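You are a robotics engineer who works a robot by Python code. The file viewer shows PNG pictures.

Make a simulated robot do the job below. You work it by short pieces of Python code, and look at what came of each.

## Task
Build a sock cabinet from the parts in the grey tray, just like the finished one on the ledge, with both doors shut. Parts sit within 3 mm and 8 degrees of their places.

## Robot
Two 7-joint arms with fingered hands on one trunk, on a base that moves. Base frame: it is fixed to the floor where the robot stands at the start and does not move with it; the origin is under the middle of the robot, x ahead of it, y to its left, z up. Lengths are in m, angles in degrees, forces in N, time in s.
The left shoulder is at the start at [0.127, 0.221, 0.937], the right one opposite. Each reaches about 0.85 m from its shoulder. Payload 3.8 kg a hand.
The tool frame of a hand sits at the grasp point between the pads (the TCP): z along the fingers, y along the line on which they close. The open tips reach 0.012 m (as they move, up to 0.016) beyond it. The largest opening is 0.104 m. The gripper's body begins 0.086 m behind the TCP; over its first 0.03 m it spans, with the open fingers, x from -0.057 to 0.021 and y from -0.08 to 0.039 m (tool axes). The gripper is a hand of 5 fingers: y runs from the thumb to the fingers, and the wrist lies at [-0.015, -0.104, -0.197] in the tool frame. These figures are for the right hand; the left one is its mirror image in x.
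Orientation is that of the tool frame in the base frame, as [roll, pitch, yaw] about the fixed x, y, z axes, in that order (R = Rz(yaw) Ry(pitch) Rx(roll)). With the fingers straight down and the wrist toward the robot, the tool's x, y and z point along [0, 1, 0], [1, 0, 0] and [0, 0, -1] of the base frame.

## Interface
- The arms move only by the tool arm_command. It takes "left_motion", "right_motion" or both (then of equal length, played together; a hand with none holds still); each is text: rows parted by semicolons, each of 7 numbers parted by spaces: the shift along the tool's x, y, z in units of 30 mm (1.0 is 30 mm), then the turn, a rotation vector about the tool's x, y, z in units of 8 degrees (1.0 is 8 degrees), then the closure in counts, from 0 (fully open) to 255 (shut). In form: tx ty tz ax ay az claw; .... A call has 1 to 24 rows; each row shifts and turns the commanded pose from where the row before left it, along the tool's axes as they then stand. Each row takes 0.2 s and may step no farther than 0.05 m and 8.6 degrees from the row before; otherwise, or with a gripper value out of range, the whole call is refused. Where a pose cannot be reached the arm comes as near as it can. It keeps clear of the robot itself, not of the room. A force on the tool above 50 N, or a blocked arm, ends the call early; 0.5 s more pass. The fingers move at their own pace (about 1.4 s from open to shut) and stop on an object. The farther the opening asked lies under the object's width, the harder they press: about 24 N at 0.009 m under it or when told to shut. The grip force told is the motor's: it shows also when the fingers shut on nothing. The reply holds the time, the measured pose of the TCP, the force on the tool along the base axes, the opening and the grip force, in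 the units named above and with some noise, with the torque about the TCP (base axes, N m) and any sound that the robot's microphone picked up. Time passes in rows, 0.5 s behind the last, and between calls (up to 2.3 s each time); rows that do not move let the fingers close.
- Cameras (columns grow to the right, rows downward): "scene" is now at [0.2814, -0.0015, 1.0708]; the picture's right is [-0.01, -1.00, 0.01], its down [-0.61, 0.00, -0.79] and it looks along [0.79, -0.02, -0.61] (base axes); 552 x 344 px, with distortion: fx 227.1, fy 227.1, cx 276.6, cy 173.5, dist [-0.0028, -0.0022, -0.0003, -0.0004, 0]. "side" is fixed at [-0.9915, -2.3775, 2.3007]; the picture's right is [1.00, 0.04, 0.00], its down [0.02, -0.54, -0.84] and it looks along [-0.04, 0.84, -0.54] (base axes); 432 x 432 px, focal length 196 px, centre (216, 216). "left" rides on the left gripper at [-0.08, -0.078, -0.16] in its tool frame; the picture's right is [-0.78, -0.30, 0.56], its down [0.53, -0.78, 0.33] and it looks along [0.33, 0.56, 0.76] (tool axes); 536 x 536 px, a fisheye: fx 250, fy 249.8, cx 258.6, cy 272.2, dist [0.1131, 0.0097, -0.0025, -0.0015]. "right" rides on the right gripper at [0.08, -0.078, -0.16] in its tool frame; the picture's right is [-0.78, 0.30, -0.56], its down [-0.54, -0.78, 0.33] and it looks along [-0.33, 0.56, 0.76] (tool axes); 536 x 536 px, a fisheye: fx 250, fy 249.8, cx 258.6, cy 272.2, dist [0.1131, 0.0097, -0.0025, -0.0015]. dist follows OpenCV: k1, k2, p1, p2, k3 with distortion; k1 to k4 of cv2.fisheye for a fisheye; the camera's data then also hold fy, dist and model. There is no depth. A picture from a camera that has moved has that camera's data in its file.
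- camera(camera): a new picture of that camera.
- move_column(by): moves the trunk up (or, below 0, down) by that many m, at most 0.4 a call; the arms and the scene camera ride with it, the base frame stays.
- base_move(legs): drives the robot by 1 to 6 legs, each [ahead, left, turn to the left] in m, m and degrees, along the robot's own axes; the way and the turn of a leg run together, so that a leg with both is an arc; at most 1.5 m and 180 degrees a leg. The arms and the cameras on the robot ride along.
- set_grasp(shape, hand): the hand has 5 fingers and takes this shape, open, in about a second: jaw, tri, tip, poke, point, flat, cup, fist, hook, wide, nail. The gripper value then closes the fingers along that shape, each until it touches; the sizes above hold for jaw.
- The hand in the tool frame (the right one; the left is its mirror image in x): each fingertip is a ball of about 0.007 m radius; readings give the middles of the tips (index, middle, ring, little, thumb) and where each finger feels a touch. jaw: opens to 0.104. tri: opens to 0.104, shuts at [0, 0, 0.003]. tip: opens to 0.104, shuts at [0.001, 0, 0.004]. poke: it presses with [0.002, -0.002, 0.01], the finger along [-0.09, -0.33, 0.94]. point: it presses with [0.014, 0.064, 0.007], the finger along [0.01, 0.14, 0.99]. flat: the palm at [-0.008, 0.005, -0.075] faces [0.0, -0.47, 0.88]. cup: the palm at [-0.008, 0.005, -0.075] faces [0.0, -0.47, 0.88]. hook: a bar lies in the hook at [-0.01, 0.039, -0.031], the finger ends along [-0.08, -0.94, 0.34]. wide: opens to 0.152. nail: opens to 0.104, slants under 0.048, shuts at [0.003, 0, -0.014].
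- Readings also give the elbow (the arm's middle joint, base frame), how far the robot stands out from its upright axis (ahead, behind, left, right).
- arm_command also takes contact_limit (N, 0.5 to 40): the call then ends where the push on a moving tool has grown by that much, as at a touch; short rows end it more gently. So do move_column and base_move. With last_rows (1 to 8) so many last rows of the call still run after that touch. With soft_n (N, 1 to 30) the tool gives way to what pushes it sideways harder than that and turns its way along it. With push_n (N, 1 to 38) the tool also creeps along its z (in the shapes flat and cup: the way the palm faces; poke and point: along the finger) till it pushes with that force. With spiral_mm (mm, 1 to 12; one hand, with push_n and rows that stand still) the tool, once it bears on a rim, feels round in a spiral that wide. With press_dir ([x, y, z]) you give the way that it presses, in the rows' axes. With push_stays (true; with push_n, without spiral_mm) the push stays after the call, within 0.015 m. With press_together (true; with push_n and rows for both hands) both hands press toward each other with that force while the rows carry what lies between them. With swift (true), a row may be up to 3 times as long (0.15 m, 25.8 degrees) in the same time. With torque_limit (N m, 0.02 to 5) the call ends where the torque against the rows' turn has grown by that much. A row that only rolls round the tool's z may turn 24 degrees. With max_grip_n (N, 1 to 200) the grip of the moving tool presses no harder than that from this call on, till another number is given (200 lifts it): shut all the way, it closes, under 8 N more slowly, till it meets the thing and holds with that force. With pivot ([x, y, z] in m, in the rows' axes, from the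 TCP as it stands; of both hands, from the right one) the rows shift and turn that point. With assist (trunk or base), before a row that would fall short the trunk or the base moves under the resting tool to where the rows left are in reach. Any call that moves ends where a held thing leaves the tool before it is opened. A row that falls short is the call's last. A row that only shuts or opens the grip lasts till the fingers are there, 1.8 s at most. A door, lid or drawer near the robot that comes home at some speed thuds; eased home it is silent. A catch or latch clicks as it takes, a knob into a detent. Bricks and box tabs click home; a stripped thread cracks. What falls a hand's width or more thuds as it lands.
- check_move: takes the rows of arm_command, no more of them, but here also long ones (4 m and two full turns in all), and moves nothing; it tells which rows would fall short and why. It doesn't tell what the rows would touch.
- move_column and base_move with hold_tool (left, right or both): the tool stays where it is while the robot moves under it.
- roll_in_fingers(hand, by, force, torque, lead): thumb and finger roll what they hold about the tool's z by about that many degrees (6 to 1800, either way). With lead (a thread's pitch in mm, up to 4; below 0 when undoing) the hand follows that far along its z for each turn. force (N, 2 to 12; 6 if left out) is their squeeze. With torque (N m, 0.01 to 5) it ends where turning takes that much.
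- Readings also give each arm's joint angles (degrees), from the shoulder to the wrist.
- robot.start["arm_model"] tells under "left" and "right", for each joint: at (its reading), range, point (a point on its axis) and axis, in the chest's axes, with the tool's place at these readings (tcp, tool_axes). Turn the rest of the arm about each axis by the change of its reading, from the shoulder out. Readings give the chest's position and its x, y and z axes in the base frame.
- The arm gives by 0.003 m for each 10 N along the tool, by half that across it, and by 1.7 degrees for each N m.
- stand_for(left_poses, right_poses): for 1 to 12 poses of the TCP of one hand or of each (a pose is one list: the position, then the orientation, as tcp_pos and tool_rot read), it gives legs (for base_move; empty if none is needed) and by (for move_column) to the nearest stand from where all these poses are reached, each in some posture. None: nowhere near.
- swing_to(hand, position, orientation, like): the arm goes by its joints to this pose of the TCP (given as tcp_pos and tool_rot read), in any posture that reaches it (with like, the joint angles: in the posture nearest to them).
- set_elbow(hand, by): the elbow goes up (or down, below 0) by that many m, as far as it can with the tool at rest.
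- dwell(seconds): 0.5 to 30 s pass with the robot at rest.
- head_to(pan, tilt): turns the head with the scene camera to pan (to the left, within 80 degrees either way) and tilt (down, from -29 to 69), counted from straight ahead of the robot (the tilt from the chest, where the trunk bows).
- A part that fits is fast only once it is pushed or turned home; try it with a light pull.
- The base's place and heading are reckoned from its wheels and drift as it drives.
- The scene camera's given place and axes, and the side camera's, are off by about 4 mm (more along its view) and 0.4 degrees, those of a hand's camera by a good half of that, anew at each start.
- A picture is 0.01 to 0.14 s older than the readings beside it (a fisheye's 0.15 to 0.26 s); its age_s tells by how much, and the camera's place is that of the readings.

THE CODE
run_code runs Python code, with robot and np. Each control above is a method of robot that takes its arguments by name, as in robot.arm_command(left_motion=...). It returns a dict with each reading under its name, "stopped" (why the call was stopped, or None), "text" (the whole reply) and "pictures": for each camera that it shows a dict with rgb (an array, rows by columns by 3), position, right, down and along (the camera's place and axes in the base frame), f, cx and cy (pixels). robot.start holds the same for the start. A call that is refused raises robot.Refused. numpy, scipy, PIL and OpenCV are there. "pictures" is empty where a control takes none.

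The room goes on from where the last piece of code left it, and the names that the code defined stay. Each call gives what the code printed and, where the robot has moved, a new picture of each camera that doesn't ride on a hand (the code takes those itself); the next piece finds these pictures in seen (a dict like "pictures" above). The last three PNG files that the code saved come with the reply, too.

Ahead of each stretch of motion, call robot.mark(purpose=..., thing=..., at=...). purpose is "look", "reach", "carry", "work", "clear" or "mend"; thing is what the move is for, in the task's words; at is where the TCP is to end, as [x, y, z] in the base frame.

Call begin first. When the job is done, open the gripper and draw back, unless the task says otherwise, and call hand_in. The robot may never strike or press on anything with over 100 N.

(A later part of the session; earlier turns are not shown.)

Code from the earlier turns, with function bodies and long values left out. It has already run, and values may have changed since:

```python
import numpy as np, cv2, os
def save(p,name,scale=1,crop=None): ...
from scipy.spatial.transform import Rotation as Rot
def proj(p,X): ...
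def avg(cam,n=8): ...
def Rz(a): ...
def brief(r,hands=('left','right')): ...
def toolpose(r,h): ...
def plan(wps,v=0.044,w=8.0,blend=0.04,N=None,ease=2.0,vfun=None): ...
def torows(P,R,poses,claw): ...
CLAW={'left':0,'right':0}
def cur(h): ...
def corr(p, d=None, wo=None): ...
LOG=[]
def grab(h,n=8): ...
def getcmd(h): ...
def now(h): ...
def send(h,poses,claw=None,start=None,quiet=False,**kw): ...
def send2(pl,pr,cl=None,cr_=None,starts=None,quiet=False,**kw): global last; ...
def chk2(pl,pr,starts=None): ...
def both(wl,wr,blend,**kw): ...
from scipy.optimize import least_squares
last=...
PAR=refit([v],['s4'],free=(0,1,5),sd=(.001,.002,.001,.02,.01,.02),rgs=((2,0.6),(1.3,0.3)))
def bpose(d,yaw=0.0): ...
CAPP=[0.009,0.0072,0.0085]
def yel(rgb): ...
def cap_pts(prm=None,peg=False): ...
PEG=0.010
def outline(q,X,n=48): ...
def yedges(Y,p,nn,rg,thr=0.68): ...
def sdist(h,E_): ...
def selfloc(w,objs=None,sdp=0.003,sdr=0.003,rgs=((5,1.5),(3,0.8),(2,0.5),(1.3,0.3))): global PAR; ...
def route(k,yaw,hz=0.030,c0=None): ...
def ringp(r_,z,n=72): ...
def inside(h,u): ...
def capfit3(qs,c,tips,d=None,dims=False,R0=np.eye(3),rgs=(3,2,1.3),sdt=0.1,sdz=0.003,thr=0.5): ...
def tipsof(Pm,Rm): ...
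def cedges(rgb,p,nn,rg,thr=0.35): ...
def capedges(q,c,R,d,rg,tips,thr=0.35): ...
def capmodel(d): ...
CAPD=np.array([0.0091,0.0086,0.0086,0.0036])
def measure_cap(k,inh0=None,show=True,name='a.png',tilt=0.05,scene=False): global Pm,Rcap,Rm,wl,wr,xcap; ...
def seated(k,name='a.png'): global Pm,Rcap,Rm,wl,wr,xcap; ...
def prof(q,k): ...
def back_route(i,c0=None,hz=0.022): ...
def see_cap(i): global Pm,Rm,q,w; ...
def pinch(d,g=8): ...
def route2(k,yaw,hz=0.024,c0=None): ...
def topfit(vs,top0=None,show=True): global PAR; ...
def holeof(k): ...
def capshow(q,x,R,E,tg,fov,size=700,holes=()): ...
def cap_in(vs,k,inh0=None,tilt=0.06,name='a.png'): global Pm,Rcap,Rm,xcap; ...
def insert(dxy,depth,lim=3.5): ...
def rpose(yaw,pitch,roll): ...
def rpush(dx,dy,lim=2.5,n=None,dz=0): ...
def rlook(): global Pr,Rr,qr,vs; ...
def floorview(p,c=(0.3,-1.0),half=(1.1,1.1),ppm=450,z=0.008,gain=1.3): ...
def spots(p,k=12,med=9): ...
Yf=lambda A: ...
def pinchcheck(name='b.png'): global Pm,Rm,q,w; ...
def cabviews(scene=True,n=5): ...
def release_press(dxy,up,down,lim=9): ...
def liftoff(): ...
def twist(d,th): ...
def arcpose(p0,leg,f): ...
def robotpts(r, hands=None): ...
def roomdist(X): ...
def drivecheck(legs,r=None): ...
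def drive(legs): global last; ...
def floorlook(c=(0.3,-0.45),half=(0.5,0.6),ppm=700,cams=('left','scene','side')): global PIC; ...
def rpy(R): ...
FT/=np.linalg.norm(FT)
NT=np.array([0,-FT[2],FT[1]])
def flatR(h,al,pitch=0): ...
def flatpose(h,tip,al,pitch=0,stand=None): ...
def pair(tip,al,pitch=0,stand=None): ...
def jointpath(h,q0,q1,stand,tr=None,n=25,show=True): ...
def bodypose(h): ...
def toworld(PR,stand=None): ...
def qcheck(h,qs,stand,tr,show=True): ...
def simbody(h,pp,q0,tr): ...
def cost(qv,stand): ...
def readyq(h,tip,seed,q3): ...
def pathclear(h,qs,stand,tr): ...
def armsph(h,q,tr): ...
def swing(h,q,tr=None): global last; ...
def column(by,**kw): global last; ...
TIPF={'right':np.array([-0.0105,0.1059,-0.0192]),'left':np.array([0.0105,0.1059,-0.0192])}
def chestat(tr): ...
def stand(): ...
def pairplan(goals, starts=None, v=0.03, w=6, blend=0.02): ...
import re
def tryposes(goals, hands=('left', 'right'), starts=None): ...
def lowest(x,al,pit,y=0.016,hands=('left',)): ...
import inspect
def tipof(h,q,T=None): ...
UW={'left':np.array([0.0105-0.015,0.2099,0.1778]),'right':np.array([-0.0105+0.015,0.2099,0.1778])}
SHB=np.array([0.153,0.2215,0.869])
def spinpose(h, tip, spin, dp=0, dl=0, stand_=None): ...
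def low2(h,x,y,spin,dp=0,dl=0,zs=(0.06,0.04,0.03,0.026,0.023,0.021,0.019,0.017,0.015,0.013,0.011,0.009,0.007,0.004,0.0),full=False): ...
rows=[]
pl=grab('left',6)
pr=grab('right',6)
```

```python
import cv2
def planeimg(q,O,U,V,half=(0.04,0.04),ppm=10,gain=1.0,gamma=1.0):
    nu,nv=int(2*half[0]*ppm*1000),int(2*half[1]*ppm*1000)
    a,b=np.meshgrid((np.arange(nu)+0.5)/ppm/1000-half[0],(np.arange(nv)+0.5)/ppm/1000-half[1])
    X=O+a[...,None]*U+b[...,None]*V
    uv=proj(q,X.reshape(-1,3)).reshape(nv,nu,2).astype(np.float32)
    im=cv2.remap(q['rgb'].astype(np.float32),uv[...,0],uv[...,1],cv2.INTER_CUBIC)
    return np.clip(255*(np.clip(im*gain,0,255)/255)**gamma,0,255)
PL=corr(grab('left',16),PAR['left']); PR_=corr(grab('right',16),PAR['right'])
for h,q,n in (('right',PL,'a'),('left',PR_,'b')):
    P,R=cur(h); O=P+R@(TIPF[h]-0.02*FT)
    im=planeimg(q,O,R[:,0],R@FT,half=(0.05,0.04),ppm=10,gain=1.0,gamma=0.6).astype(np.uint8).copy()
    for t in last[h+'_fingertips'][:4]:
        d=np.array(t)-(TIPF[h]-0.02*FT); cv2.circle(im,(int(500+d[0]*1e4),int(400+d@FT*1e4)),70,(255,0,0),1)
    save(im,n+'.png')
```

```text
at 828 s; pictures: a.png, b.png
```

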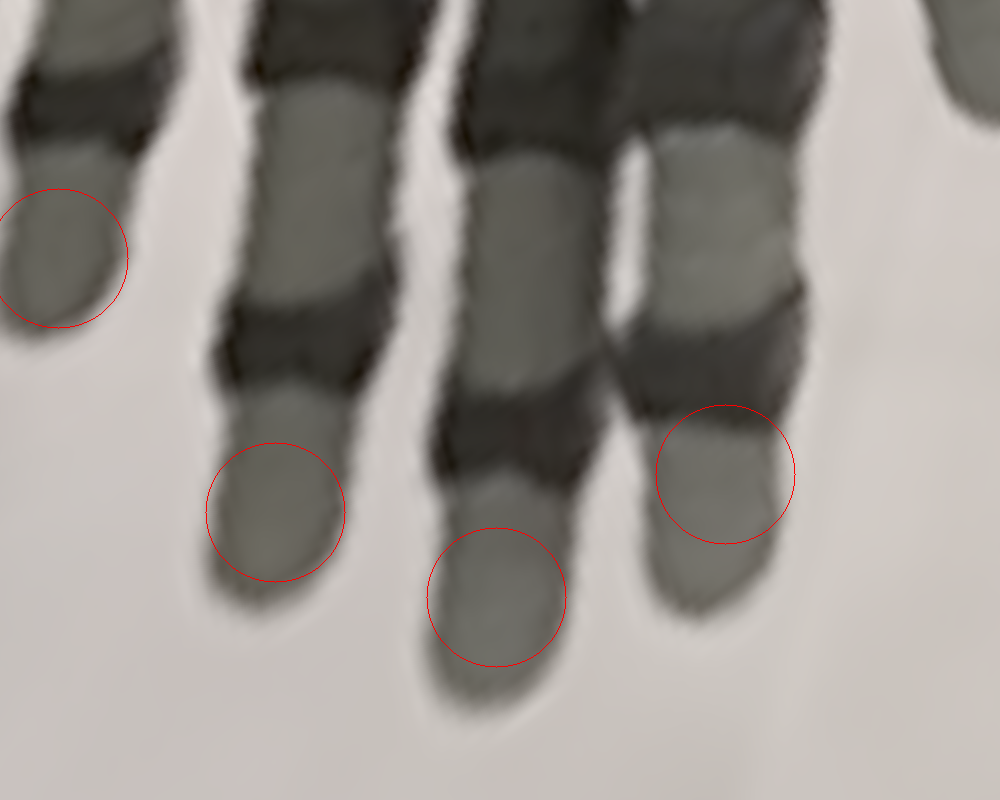

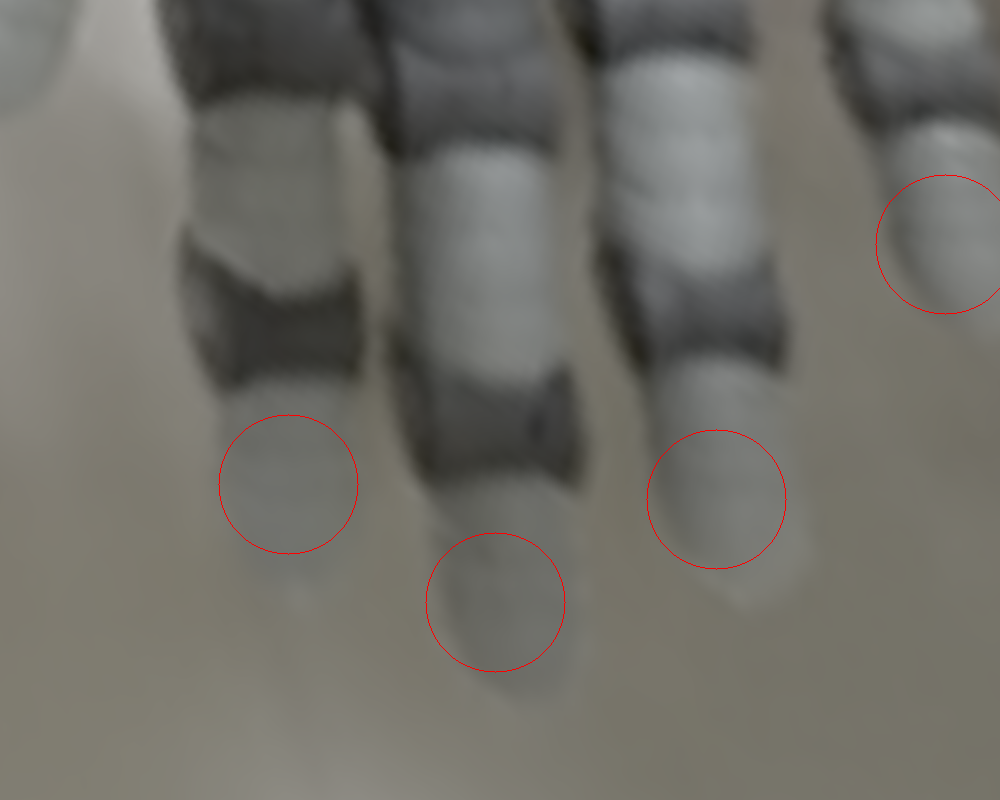

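```python
def wedgeR(psi,tau,rho):
    # right hand, body frame: index side along the cap's peg (yaw psi), tau: index side lower, rho: fingertips lean inward
    return Rz(psi)@flatR('right',rho,-tau)
def wedgepose(tip,psi,tau,rho,st=None):
    R=wedgeR(psi,tau,rho); return toworld((np.array(tip,float)-R@TIPF['right'],R),st)
R=wedgeR(0,3,0); print(R[:,0],R@FT,R@NT)
def low3(x,y,psi,tau,rho,zs=(0.06,0.04,0.025,0.016,0.009,0.003,-0.003,-0.009)):
    ps=[wedgepose((x+0.04,y,0.13),psi,tau-5,rho),wedgepose((x+0.02,y,0.09),psi,tau-2,rho)]+[wedgepose((x,y,z),psi,tau,rho) for z in zs]
    t=robot.check_move(right_motion=';'.join(torows(*now('right'),ps,0)))['text']
    m=re.search(r'\(row (\d+): ([^;]*); short by ([\d.]+) m',t)
    if not m: return 'ok' if 'fall short' not in t else t[:100]
    k=int(m.group(1))-3
    return '%s%s(%s)'%('B' if 'body' in m.group(2) else 'S' if 'stretch' in m.group(2) else '?',zs[k] if k>=0 else 'pre%d'%k,m.group(3)[2:])
for tau in (3,-2):
  for y in (-0.08,-0.11,-0.14,-0.17,-0.2):
    rho=np.degrees(np.arctan2(0.2215+y,0.86))-12
    print(tau,y,round(rho),[(x,low3(x,y,-7,tau,rho)) for x in (0.30,0.315,0.33,0.345)])
```

```text
[ 0.9986  0.     -0.0523] [-0.0523  0.     -0.9986] [0. 1. 0.]
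3 -0.08 -3 [(0.3, 'Bpre-1(037)'), (0.315, 'B0.06(036)'), (0.33, 'B0.06(003)'), (0.345, 'S0.009(005)')]
3 -0.11 -5 [(0.3, 'Bpre-1(016)'), (0.315, 'B0.06(016)'), (0.33, 'S-0.003(008)'), (0.345, 'S0.003(007)')]
3 -0.14 -7 [(0.3, 'B0.06(023)'), (0.315, 'S-0.009(007)'), (0.33, 'S-0.003(005)'), (0.345, 'S0.003(004)')]
3 -0.17 -9 [(0.3, 'ok'), (0.315, 'S-0.009(005)'), (0.33, 'S-0.003(003)'), (0.345, 'S-0.003(008)')]
3 -0.2 -11 [(0.3, 'ok'), (0.315, 'S-0.009(004)'), (0.33, 'S-0.009(008)'), (0.345, 'S-0.003(008)')]
-2 -0.08 -3 [(0.3, 'Bpre-2(004)'), (0.315, 'Bpre-1(013)'), (0.33, 'B0.06(012)'), (0.345, 'S0.003(005)')]
-2 -0.11 -5 [(0.3, 'Bpre-1(029)'), (0.315, 'B0.06(024)'), (0.33, 'S-0.009(008)'), (0.345, 'S-0.003(006)')]
-2 -0.14 -7 [(0.3, 'B0.06(03)'), (0.315, 'ok'), (0.33, 'S-0.009(005)'), (0.345, 'S-0.003(003)')]
-2 -0.17 -9 [(0.3, 'ok'), (0.315, 'ok'), (0.33, 'ok'), (0.345, 'S-0.009(007)')]
-2 -0.2 -11 [(0.3, 'ok'), (0.315, 'ok'), (0.33, 'ok'), (0.345, 'S-0.009(006)')]
at 828 s; pictures: scene, side
```

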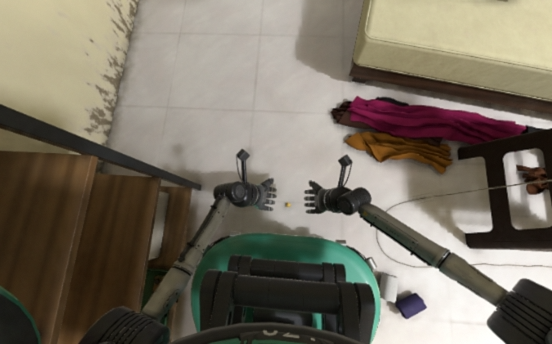

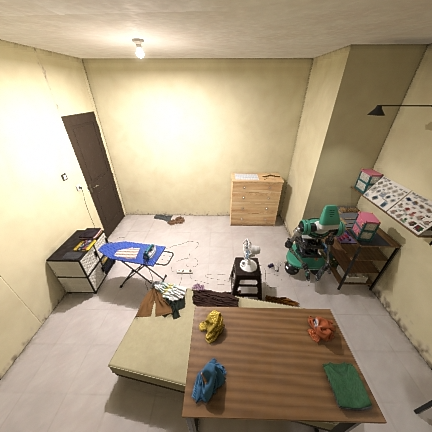

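```python
for psi in (-25,-15,-5):
    print(psi,[((x,y),low3(x,y,psi,3,-8)) for x,y in ((0.315,-0.15),(0.325,-0.15),(0.335,-0.15),(0.325,-0.135))])
p0=np.array(last['robot x, y, heading']); tgt=np.array([0.1834,-0.175,-60])
d=Rz(p0[2])[:2,:2].T@(tgt[:2]-p0[:2]); leg=[*twist(d,tgt[2]-p0[2]),tgt[2]-p0[2]]; print(leg)
drivecheck([leg])
```

```text
-25 [((0.315, -0.15), 'S-0.009(004)'), ((0.325, -0.15), 'S-0.009(006)'), ((0.335, -0.15), 'S-0.003(004)'), ((0.325, -0.135), 'S-0.009(008)')]
-15 [((0.315, -0.15), 'S-0.009(005)'), ((0.325, -0.15), 'S-0.009(008)'), ((0.335, -0.15), 'S-0.003(005)'), ((0.325, -0.135), 'S-0.003(003)')]
-5 [((0.315, -0.15), 'S-0.009(006)'), ((0.325, -0.15), 'S-0.003(003)'), ((0.335, -0.15), 'S-0.003(007)'), ((0.325, -0.135), 'S-0.003(005)')]
[np.float64(-0.03736982994416856), np.float64(-0.028668429024051787), np.float64(30.5)]
after leg [  0.183  -0.175 -60.   ] wheels [[0.43, -0.17], [0.06, -0.39], [0.06, 0.04]]
   table 63 [0.18, -0.18, -60.0] 11
   cab 89 [0.21, -0.19, -80.33] 24
   wall 95 [0.2, -0.19, -75.25] 61
   fan 235 [0.22, -0.2, -90.5] 57
   ledge 387 [0.2, -0.18, -70.17] 24
at 828 s; pictures: scene, side
```

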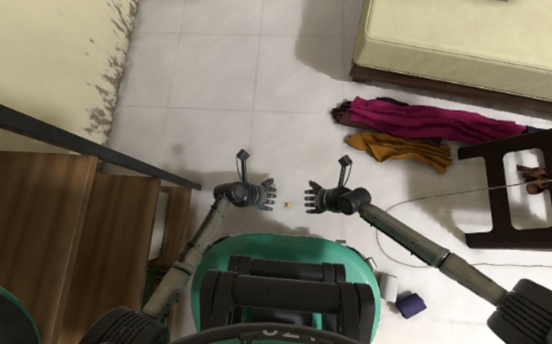

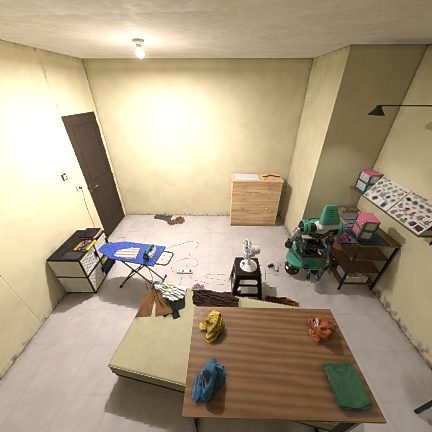

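```python
robot.mark(purpose='mend',thing='fallen cap',at=[0.16,-0.56,0.10])
drive([leg]); brief(last)
PL=corr(grab('left',12),PAR['left']); PR_=corr(grab('right',12),PAR['right'])
save(PL['rgb'],'a.png'); save(PR_['rgb'],'b.png')
for q in (PL,PR_): print(proj(q,np.array([[0.221,-0.54,0.009]])))
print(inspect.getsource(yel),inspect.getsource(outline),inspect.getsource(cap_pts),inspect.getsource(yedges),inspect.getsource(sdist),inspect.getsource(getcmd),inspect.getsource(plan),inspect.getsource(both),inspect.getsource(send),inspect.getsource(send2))
```

```text
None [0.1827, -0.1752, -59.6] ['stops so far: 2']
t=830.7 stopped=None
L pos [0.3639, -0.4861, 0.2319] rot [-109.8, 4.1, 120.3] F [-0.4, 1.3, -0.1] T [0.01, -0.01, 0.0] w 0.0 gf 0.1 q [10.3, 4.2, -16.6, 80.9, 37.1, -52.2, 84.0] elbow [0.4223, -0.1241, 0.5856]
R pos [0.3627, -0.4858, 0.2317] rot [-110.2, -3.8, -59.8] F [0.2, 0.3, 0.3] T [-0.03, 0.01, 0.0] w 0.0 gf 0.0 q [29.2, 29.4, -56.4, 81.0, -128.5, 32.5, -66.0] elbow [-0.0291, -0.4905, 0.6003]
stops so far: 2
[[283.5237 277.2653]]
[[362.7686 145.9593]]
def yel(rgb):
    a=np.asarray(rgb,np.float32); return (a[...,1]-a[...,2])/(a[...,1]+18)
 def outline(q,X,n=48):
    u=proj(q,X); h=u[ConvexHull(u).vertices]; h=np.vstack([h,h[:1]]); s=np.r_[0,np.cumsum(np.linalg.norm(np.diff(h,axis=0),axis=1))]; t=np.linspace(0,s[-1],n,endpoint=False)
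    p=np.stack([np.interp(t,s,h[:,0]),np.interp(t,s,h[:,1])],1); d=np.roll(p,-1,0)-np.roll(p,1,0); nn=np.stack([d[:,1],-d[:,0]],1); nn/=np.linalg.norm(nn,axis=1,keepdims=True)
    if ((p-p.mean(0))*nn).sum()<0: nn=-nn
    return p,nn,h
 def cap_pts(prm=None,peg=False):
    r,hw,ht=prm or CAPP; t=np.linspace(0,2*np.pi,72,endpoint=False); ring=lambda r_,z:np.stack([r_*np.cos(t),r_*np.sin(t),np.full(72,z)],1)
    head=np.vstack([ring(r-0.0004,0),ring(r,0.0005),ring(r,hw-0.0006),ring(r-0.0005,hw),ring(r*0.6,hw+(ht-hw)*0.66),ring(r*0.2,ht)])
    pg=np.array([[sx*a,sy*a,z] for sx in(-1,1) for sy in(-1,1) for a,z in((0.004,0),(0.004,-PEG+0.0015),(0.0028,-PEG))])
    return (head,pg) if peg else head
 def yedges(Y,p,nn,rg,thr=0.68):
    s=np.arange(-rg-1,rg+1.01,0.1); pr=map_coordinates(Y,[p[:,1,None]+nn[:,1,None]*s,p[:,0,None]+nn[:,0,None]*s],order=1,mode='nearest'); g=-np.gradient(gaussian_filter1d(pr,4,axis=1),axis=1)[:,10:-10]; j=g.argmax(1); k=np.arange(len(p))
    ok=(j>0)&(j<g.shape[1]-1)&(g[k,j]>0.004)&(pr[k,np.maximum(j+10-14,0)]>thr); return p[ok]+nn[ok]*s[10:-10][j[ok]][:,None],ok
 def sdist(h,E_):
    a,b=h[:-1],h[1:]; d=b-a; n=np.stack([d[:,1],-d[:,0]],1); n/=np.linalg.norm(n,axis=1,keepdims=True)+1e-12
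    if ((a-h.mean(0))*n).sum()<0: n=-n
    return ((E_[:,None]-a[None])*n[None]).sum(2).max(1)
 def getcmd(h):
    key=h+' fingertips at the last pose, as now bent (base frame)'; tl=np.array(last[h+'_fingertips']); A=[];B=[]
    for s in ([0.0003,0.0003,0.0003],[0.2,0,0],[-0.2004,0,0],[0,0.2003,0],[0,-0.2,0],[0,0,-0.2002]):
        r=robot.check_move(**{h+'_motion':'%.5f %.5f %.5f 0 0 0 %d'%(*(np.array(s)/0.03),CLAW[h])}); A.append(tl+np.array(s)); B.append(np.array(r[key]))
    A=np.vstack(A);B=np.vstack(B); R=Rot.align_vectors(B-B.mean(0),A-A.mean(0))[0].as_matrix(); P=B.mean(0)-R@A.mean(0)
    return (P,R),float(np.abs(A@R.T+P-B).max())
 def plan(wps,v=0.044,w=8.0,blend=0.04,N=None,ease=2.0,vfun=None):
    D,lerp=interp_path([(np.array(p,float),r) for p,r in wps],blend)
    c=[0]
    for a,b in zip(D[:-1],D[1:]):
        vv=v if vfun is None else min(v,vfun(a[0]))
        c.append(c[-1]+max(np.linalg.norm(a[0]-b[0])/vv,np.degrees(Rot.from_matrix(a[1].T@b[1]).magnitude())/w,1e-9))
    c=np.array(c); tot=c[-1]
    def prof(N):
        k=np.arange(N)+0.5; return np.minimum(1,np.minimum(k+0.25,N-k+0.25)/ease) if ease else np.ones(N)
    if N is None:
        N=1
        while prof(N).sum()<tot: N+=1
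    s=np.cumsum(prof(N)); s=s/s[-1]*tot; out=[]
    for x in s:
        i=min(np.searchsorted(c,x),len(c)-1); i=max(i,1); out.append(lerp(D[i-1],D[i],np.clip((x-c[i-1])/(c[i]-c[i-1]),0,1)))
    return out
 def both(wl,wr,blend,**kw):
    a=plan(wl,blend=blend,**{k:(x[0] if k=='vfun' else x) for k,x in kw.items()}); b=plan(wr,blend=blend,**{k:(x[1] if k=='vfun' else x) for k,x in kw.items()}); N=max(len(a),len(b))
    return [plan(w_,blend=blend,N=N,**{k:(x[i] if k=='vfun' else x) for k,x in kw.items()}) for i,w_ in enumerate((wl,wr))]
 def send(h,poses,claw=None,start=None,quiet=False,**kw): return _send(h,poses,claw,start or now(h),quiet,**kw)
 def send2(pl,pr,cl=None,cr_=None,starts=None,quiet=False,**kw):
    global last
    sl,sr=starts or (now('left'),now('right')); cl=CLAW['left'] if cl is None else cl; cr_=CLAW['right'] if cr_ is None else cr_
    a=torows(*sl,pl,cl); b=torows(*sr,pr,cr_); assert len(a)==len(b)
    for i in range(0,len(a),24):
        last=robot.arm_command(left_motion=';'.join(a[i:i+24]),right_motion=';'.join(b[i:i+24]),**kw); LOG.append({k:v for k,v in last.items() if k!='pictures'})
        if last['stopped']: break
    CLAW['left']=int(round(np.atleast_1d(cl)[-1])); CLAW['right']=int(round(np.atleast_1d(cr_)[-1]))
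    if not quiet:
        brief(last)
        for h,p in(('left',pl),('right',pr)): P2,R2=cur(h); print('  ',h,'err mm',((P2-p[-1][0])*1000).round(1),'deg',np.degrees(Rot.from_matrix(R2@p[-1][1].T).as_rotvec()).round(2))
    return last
at 831 s; pictures: scene, side, a.png, b.png
```

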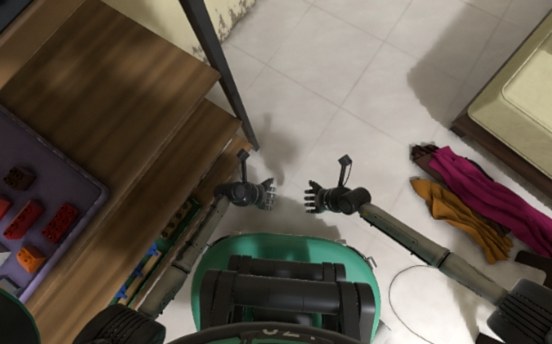

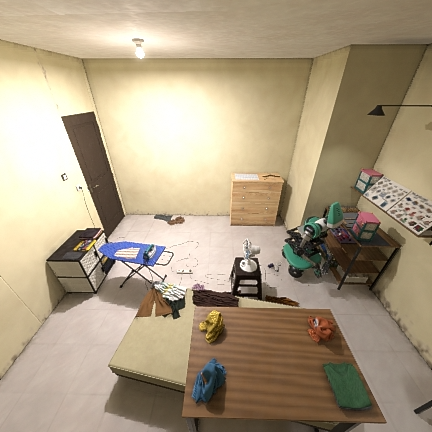

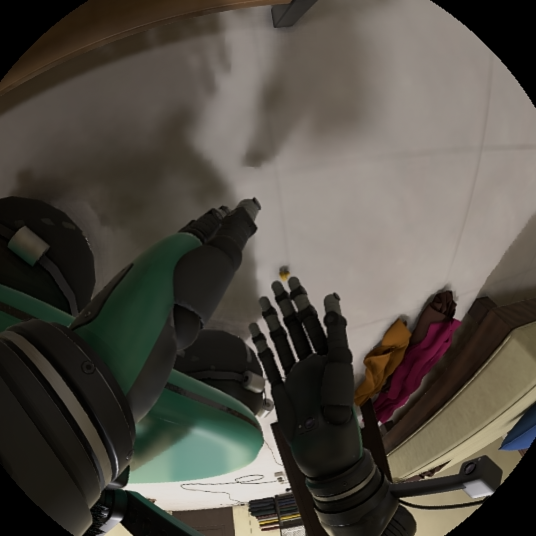

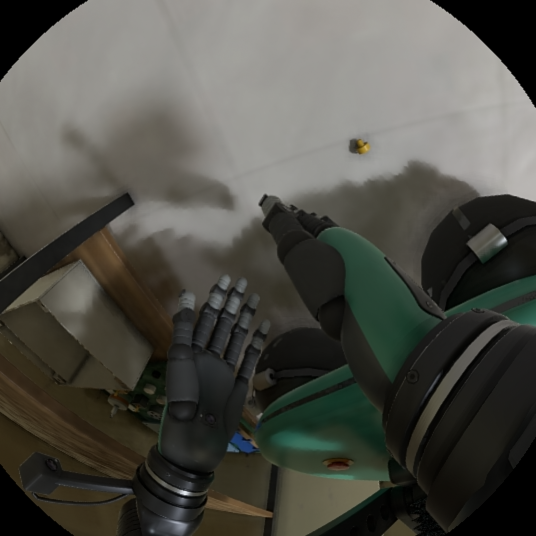

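```python
PL=corr(grab('left',24),PAR['left']); PR_=corr(grab('right',24),PAR['right'])
def zoom(q,X,hw=20,k=20,gain=1.5):
    u=proj(q,np.array([X],float))[0]; a,b=np.meshgrid((np.arange(2*hw*k)+0.5)/k-hw,(np.arange(2*hw*k)+0.5)/k-hw)
    im=cv2.remap(q['rgb'].astype(np.float32),(u[0]+a).astype(np.float32),(u[1]+b).astype(np.float32),cv2.INTER_CUBIC)
    return np.clip(im*gain,0,255).astype(np.uint8).copy(),(lambda v:((np.asarray(v)-u+hw)*k-0.5))
a,_=zoom(PL,[0.221,-0.54,0.009],16,16); b,_=zoom(PR_,[0.221,-0.54,0.009],16,16)
save(np.hstack([a,b]),'a.png'); print(CAPP,PEG,PL['position'],PR_['position'])
sc=corr(avg('scene',12),PAR['scene']); save(sc['rgb'],'b.png',scale=3,crop=(0,120,260,344))
```

```text
[0.009, 0.0072, 0.0085] 0.01 [ 0.5091 -0.4845  0.3652] [ 0.2911 -0.6116  0.3688]
at 831 s; pictures: a.png, b.png
```

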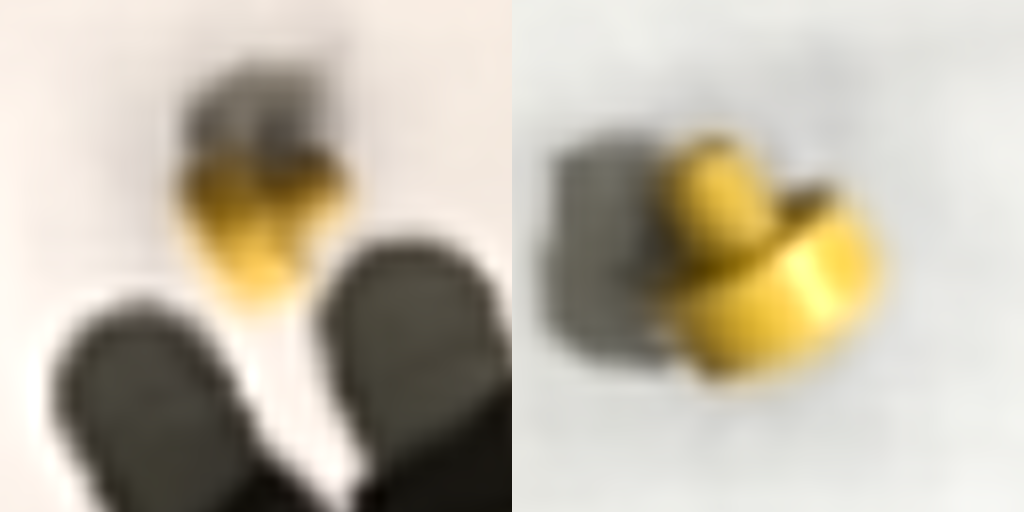

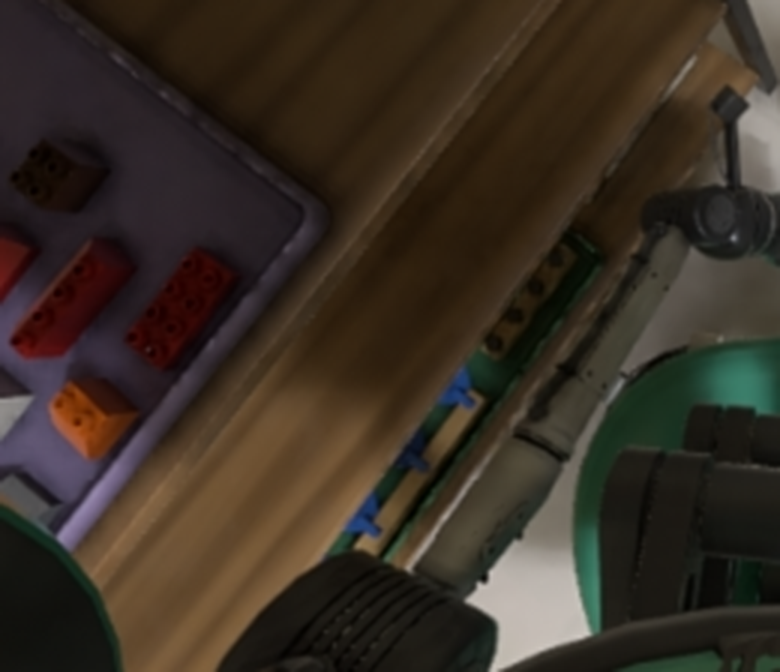

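```python
from scipy.ndimage import gaussian_filter
from scipy.spatial import ConvexHull
def capgeo(c,ax,dims=None):
    r,t,pl,pr=dims if dims is not None else CAPD; ax=np.array(ax,float)/np.linalg.norm(ax); e1=np.cross(ax,[0.01,0.02,1]); e1/=np.linalg.norm(e1); e2=np.cross(ax,e1)
    th=np.linspace(0,2*np.pi,40,endpoint=False); ring=lambda r_,s:c+s*ax+r_*(np.cos(th)[:,None]*e1+np.sin(th)[:,None]*e2)
    head=np.vstack([ring(r-0.0004,t/2),ring(r,t/2-0.0005),ring(r,-t/2+0.0015),ring(r-0.0006,-t/2+0.0008),ring(r*0.5,-t/2)])
    peg=np.vstack([ring(pr,t/2),ring(pr,t/2+pl-0.0012),ring(pr-0.001,t/2+pl)])
    return head,peg
def capmask(q,c,ax,u0,hw,dims=None,ss=4,sig=0.6):
    g=(np.arange(2*hw*ss)+0.5)/ss-0.5; X,Y=np.meshgrid(u0[0]+g,u0[1]+g); Pp=np.stack([X.ravel(),Y.ravel()],1); d=np.full(len(Pp),9e9)
    for G in capgeo(c,ax,dims):
        u=proj(q,G); eq=ConvexHull(u).equations; d=np.minimum(d,(Pp@eq[:,:2].T+eq[:,2]).max(1))
    m=np.clip(0.5-d*ss,0,1).reshape(2*hw*ss,2*hw*ss); m=m.reshape(2*hw,ss,2*hw,ss).mean((1,3))
    return gaussian_filter(m,sig)
def yalpha(rgb):
    a=np.asarray(rgb,np.float32); return np.clip(((a[...,0]-a[...,2])/(a[...,0]+10)-0.08)/0.66,0,1)
def axof(yaw,el): a,e=np.radians([yaw,el]); return np.array([np.cos(a)*np.cos(e),np.sin(a)*np.cos(e),np.sin(e)])
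def fitside(qs,c,yaw,el=0,freez=False,freeel=False,dims=False,hw=14,show=True,offs=False):
    W=[]
    for q in qs:
        u0=np.round(proj(q,np.array([c]))[0]).astype(int)-hw; W.append((u0,yalpha(q['rgb'])[u0[1]:u0[1]+2*hw,u0[0]:u0[0]+2*hw]))
    x0=np.r_[np.array(c)*1000,yaw,el,np.array(CAPD)*1000,np.zeros(2*len(qs))]; wt=np.r_[0,0,0.05 if freez else 20,0,0.005 if freeel else 5,[0.3 if dims else 20]*4,[20,20]+[0.02 if offs else 20]*(2*len(qs)-2)]
    def f(x,sig):
        r=[(capmask(q,x[:3]/1000,axof(x[3],x[4]),u0+x[9+2*i:11+2*i],hw,x[5:9]/1000,sig=np.hypot(sig,0.6))-gaussian_filter(A,sig)).ravel() for i,(q,(u0,A)) in enumerate(zip(qs,W))]
        return np.r_[np.concatenate(r),(x-x0)*wt]
    x=x0.copy()
    for sig in (2.5,0.3): x=x+least_squares(lambda d:f(x+d,sig),np.zeros(len(x)),x_scale=np.r_[1,1,1,5,5,[0.5]*4,[1]*(2*len(qs))],diff_step=None,max_nfev=25).x
    if show:
        ims=[]
        for i,q in enumerate(qs):
            im,mp=zoom(q,x[:3]/1000,hw+2,16)
            for G in capgeo(x[:3]/1000,axof(x[3],x[4]),x[5:9]/1000):
                u=proj(q,G)-x[9+2*i:11+2*i]; cv2.polylines(im,[np.round(mp(u[ConvexHull(u).vertices])).astype(np.int32)],True,(255,0,0),1)
            ims.append(im)
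        save(np.hstack(ims),'a.png')
    return x,float(np.sqrt(np.mean(f(x,0.3)**2)))
print(fitside([PR_],[0.221,-0.54,0.009],-75,show=False))
print(fitside([PL],[0.223,-0.54,0.009],-75,show=False))
print(fitside([PR_,PL],[0.221,-0.54,0.009],-75,freez=True,freeel=True,dims=True,offs=True))
```

```text
(array([ 221.7629, -537.2382,    8.9999,  -70.961 ,   -0.001 ,    9.0959,    8.5991,    8.5999,    3.6013,   -0.    ,    0.    ]), 0.0853871761902651)
(array([ 225.6133, -538.5892,    8.9999,  -70.8046,   -0.0007,    9.0987,    8.5995,    8.5996,    3.5999,    0.    ,    0.    ]), 0.07661808277582233)
(array([ 221.6708, -537.2563,    9.105 ,  -69.1047,    2.8233,    8.3954,    8.2895,    8.4254,    4.0282,    0.    ,   -0.    ,   -0.3884,    1.8376]), 0.07527559870679498)
at 831 s; pictures: a.png
```

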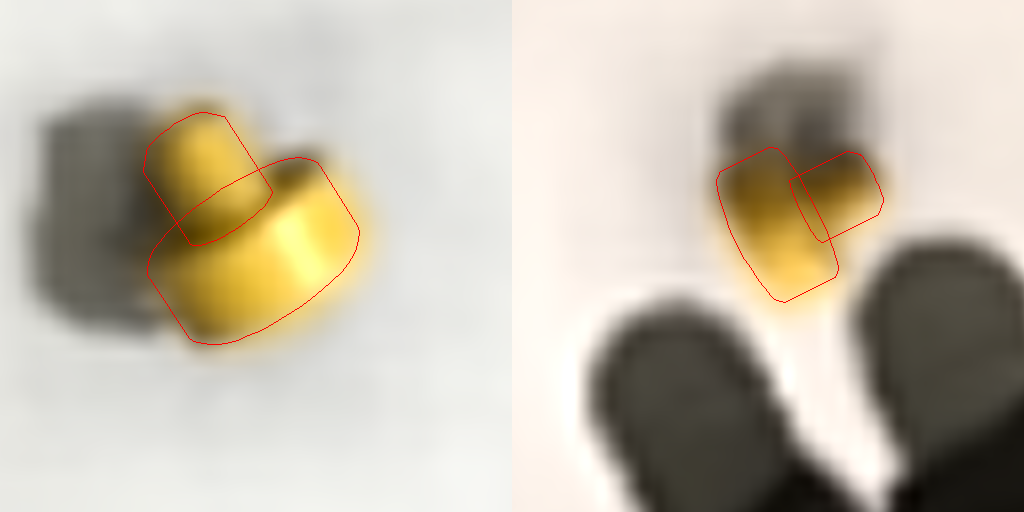

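```python
CF=np.array([0.2222,-0.5375,0.009]); CY=-71.0
XC=np.array([0.0008,0.1035,-0.0185])   # the head's middle in the right tool frame when wedged
def wedgeW(c,yaw,tau=3,rho=-8,d=(0,0,0)):
    # d: along the peg, to the left of it, up
    R=Rz(yaw)@flatR('right',rho,-tau); return np.array(c)+Rz(yaw)@np.array(d,float)-R@XC,R
im=PR_['rgb'].astype(np.uint8).copy(); P0,R0=cur('right')
for d,col in (((0,0,0),(255,0,0)),((0,0,0.03),(0,255,0)),((-0.004,0,0.06),(0,0,255)),((-0.03,0,0.03),(255,255,0)),((0,-0.03,0.03),(255,0,255)),((0,0.03,0.03),(0,255,255))):
    P,R=wedgeW(CF,CY,d=d); X=P0+R0@(R.T@(CF-P)); u=proj(PR_,X[None])[0]; cv2.circle(im,tuple(int(round(a)) for a in u),9,col,1)
for t in last['right_fingertips'][:3]:
    u=proj(PR_,(P0+R0@np.array(t))[None])[0]; cv2.circle(im,tuple(int(round(a)) for a in u),2,(255,255,255),1)
save(im,'a.png',scale=4,crop=(220,130,400,280))
s=stand(); print(Rz(s[2]).T@(CF-[s[0],s[1],0]))
```

```text
[ 0.3325 -0.1493  0.009 ]
at 831 s; pictures: a.png
```

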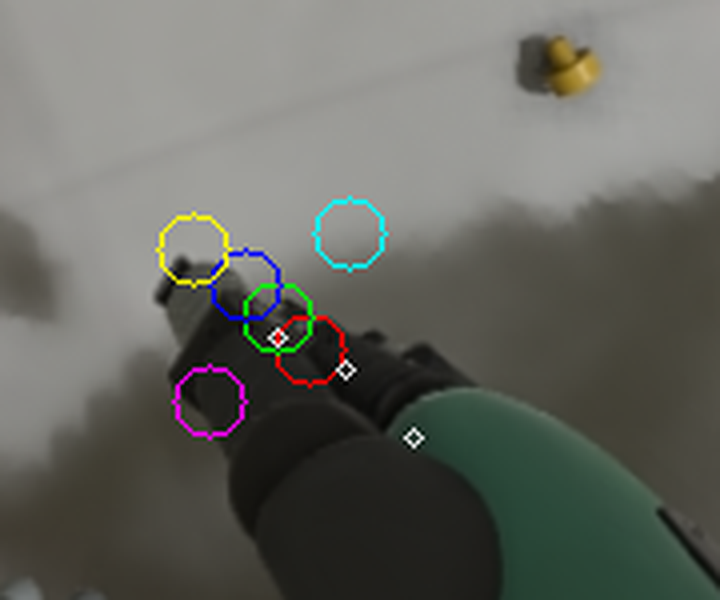

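```python
sl,sr=now('left'),now('right'); s=stand()
gl=flatpose('left',(0.365,-0.03,0.065),6,4,stand=s)
gr=wedgeW(CF,CY,d=(-0.004,0.026,0.016)); mid=wedgeW(CF,CY,tau=0,d=(0.012,0.04,0.075))
pl,pr=both([sl,gl],[sr,mid,gr],0.03,v=0.022,w=4)
print(len(pl),chk2(pl,pr,(sl,sr)))
print(CLAW)
```

```text
9 every row is in reach
{'left': 0, 'right': 0}
at 831 s; pictures: scene, side
```

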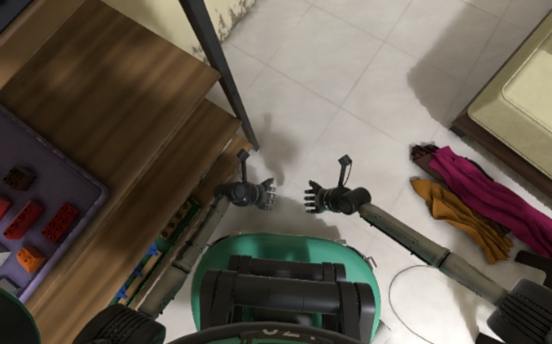

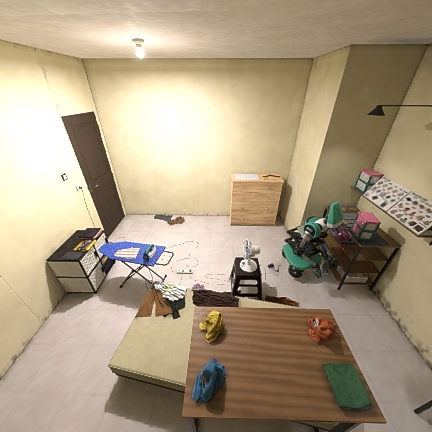

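```python
pl,pr=both([sl,gl],[sr,mid,gr],0.03,v=0.02,w=4,ease=3.0)
robot.mark(purpose='mend',thing='fallen cap',at=[float(a) for a in gr[0]])
send2(pl,pr,cl=40,starts=(sl,sr)); print(last['left_fingertips'],last['right_fingertips'])
PL=corr(grab('left',20),PAR['left']); PR_=corr(grab('right',20),PAR['right'])
print(fitside([PR_],CF,CY))
a,_=zoom(PL,CF,40,8); b,_=zoom(PR_,CF,40,8); save(np.hstack([a,b]),'b.png')
```

```text
t=834.9 stopped=None
L pos [0.2941, -0.537, 0.1566] rot [-111.9, 3.9, 120.2] F [0.3, -0.8, 0.8] T [0.0, -0.01, 0.01] w 0.0 gf 0.2 q [38.6, 4.2, -60.9, 43.6, 56.6, -23.4, 102.6] elbow [0.4753, -0.2459, 0.5834]
R pos [0.3187, -0.5046, 0.0977] rot [-126.3, 2.9, -71.2] F [-0.1, -0.2, -0.5] T [-0.04, 0.01, 0.0] w 0.0 gf 0.1 q [34.8, 10.8, -54.3, 42.3, -137.1, 27.7, -59.5] elbow [0.0618, -0.4702, 0.5807]
left joints allow a turn about the tool's z of: [20.0, -10.0]
right joints allow a turn about the tool's z of: [0.0, -10.0]
stops so far: 2
   left err mm [0.2 0.9 0.2] deg [-0.02  0.23 -0.21]
   right err mm [ 0.4 -1.2  0. ] deg [-0.16  0.15 -0.19]
[[-0.0107, 0.0952, -0.0237], [0.01, 0.1059, -0.0186], [0.0321, 0.0971, -0.0241], [0.055, 0.0745, -0.0359], [-0.0405, 0.0565, -0.0477]] [[0.0124, 0.0935, -0.0208], [-0.0109, 0.1059, -0.0197], [-0.033, 0.0982, -0.0233], [-0.0547, 0.0763, -0.0362], [0.0403, 0.0559, -0.0462]]
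(array([ 223.2921, -540.3307,    8.9997,  -71.5285,   -0.0016,    9.0915,    8.5988,    8.6004,    3.6027,    0.    ,    0.0002]), 0.1279096773758878)
at 835 s; pictures: scene, side, a.png, b.png
```

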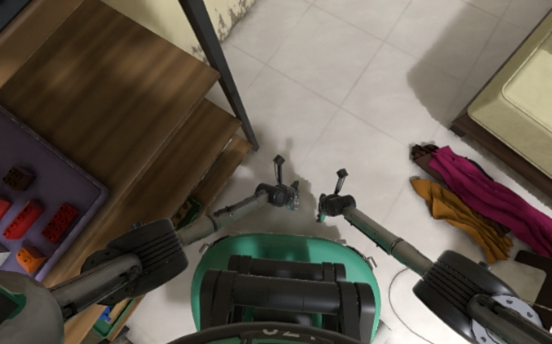

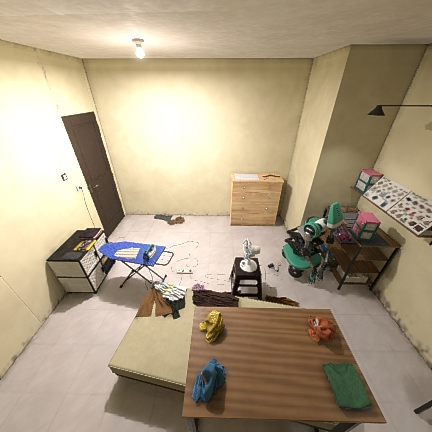

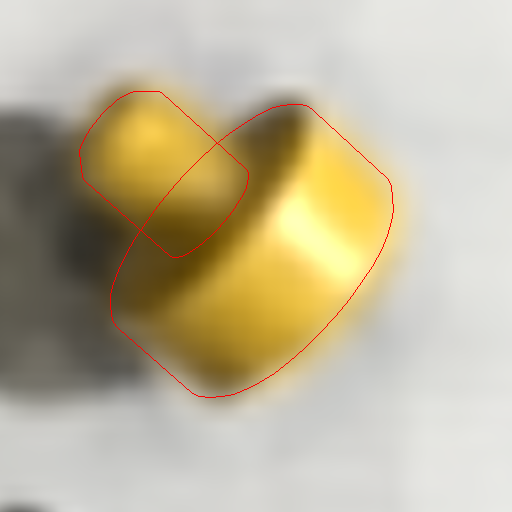

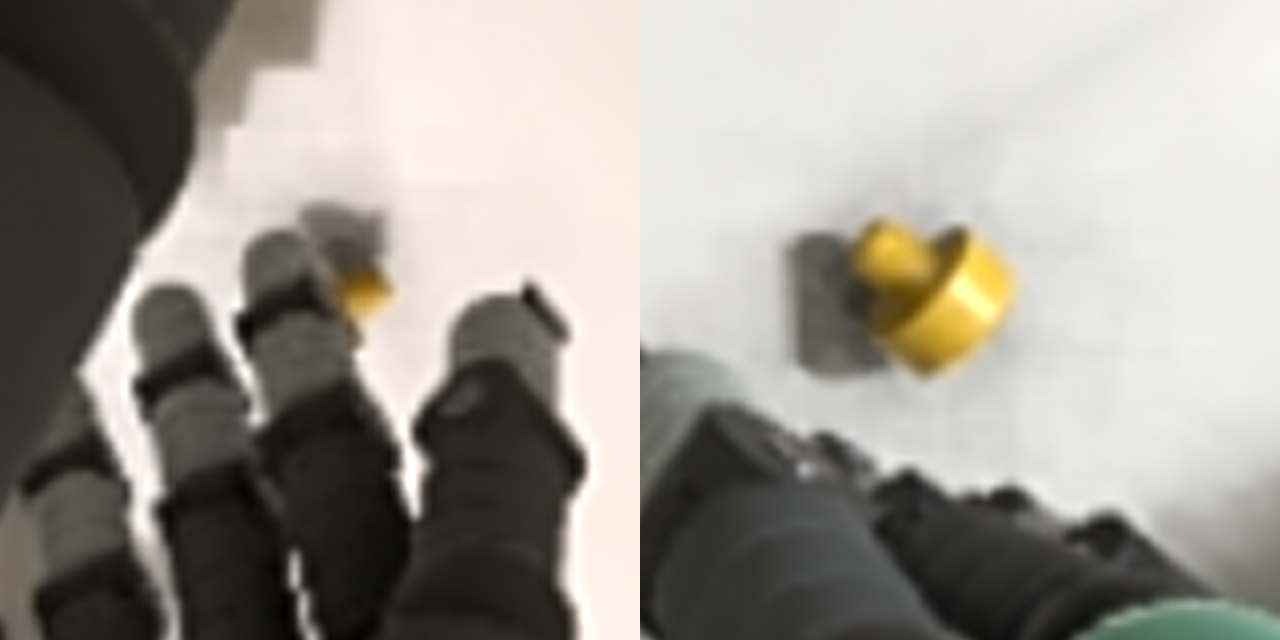

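```python
TIPS=np.array([[0.0117,0.0942,-0.0222],[-0.0105,0.1059,-0.0192],[-0.0325,0.0976,-0.0237],[-0.0548,0.0754,-0.036],[0.0404,0.0562,-0.047]])
def overlay(q,c,ax=None,hw=45,k=10,pose=None,gamma=0.7,tips=None,off=(0,0)):
    im,mp=zoom(q,c,hw,k,1.1); im=(255*(im/255.)**gamma).astype(np.uint8); P,R=pose or cur('right')
    for t in (TIPS if tips is None else tips):
        X=P+R@t; v=X-q['position']; e1=np.cross(v,[0,0,1]); e1/=np.linalg.norm(e1); e2=np.cross(v,e1); e2/=np.linalg.norm(e2); th=np.linspace(0,2*np.pi,30)
        u=proj(q,X+0.007*(np.cos(th)[:,None]*e1+np.sin(th)[:,None]*e2))+off; cv2.polylines(im,[np.round(mp(u)).astype(np.int32)],True,(0,0,255),1)
    if ax is not None:
        for G in capgeo(np.array(c),ax):
            u=proj(q,G)+off; cv2.polylines(im,[np.round(mp(u[ConvexHull(u).vertices])).astype(np.int32)],True,(255,0,0),1)
    return im
c1=np.array([0.2233,-0.5403,0.009])
save(overlay(PL,c1,axof(-71.5,0)),'a.png'); save(overlay(PR_,c1,axof(-71.5,0)),'b.png')
P,R=cur('right'); Xt=R.T@(c1-P); Pn,Rn=now('right'); print(Xt,Pn+Rn@Xt, Rz(stand()[2]).T@(PL['position']-[stand()[0],stand()[1],0]))
```

```text
[ 0.0075  0.1315 -0.0297] [ 0.2232 -0.5388  0.0086] [0.4409 0.0342 0.2942]
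at 835 s; pictures: scene, side, a.png, b.png
```

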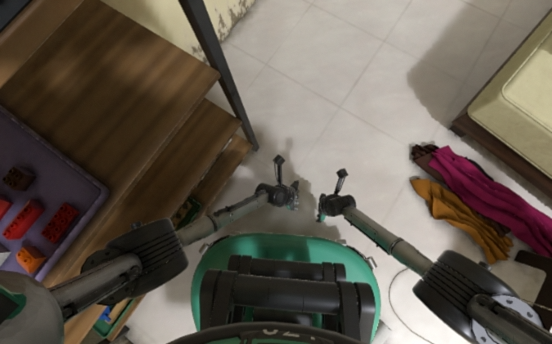

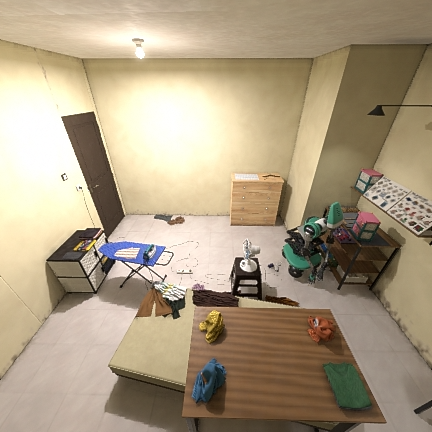

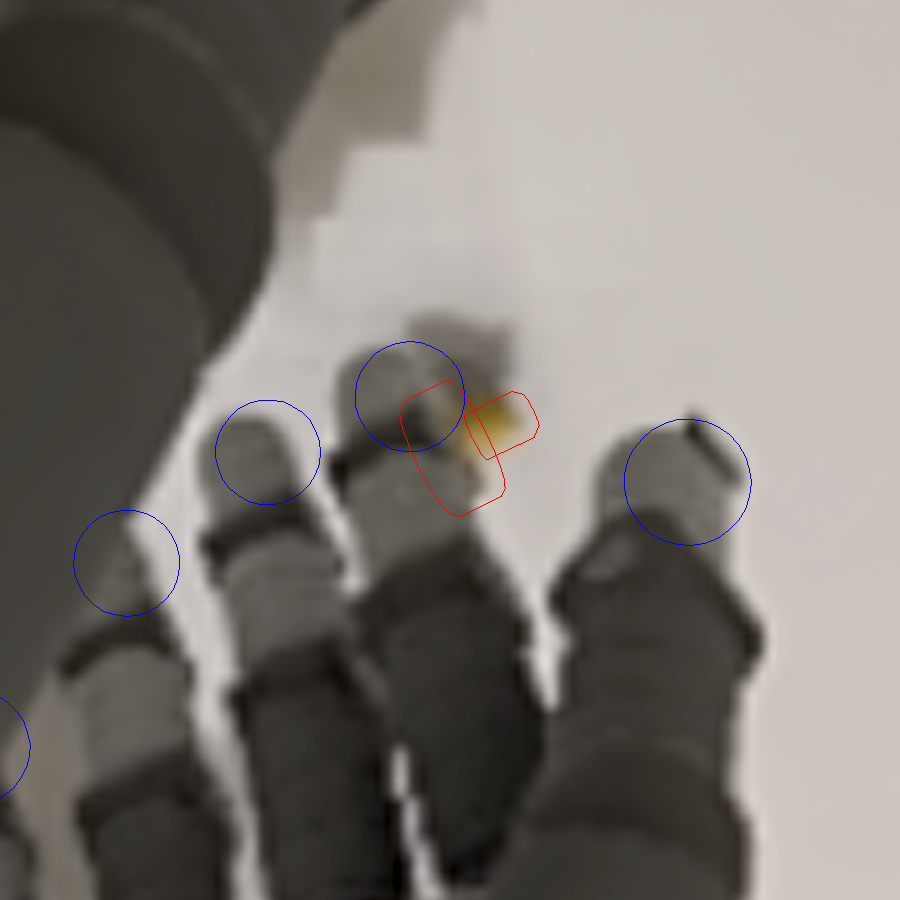

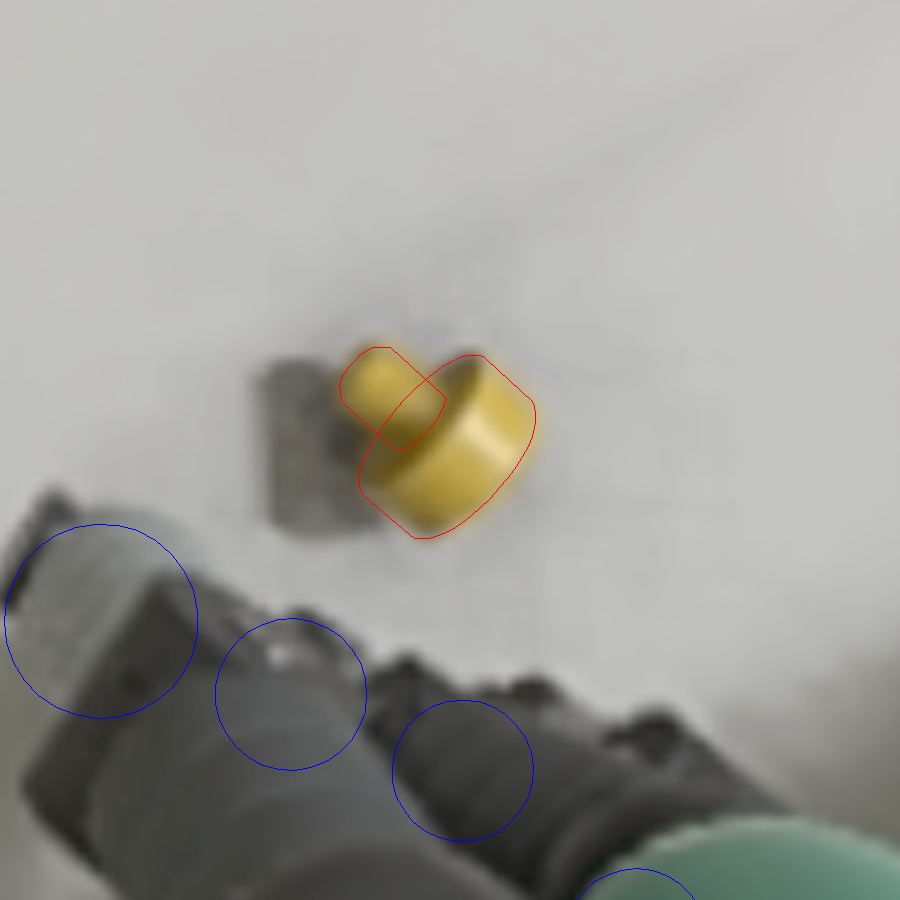

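```python
CF=np.array([0.2232,-0.5388,0.009]); HY=-75.0
def tipsW(PR=None):
    P,R=PR or now('right'); return TIPS@R.T+P
sr=now('right'); g=wedgeW(CF,HY,d=(-0.0035,0,0.0095)); m1=wedgeW(CF,HY,d=(-0.004,0.006,0.016))
print((tipsW(g)[:3]-CF)@Rz(CY))
pp=plan([sr,m1,g],v=0.007,w=2,blend=0.008); print(len(pp))
t=robot.check_move(right_motion=';'.join(torows(*sr,pp,0)))['text'].split('\n')[0]; print(t)
if t.startswith('every'):
    robot.mark(purpose='mend',thing='fallen cap',at=[float(a) for a in g[0]])
    send('right',pp,0,start=sr); print(last['right_fingertips'])
    PL=corr(grab('left',20),PAR['left']); PR_=corr(grab('right',20),PAR['right'])
    save(overlay(PL,CF,axof(CY,0),hw=30,k=14),'a.png'); save(overlay(PL,CF,None,hw=30,k=14,tips=[]),'b.png'); save(overlay(PR_,CF,axof(CY,0)),'c.png')
```

```text
[[ 0.008   0.0019  0.0186]
 [-0.015  -0.0009  0.0086]
 [-0.0363  0.0018  0.0191]]
6
every row is in reach
t=836.4 stopped=None
R pos [0.2972, -0.5181, 0.0887] rot [-126.3, 3.0, -75.0] F [-0.5, -0.4, -0.1] T [0.0, 0.03, -0.02] w 0.0 gf 0.0 q [34.8, 11.8, -53.0, 39.6, -131.4, 25.0, -63.1] elbow [0.059, -0.4705, 0.5817]
right joints allow a turn about the tool's z of: [10.0, -20.0]
stops so far: 2
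  err mm [ 0.8  0.6 -2.5] deg [-0.05  0.19  0.01]
[[0.0124, 0.0935, -0.0208], [-0.0109, 0.1059, -0.0197], [-0.033, 0.0982, -0.0233], [-0.0547, 0.0763, -0.0362], [0.0403, 0.0559, -0.0462]]
at 836 s; pictures: scene, side, a.png, b.png, c.png
```

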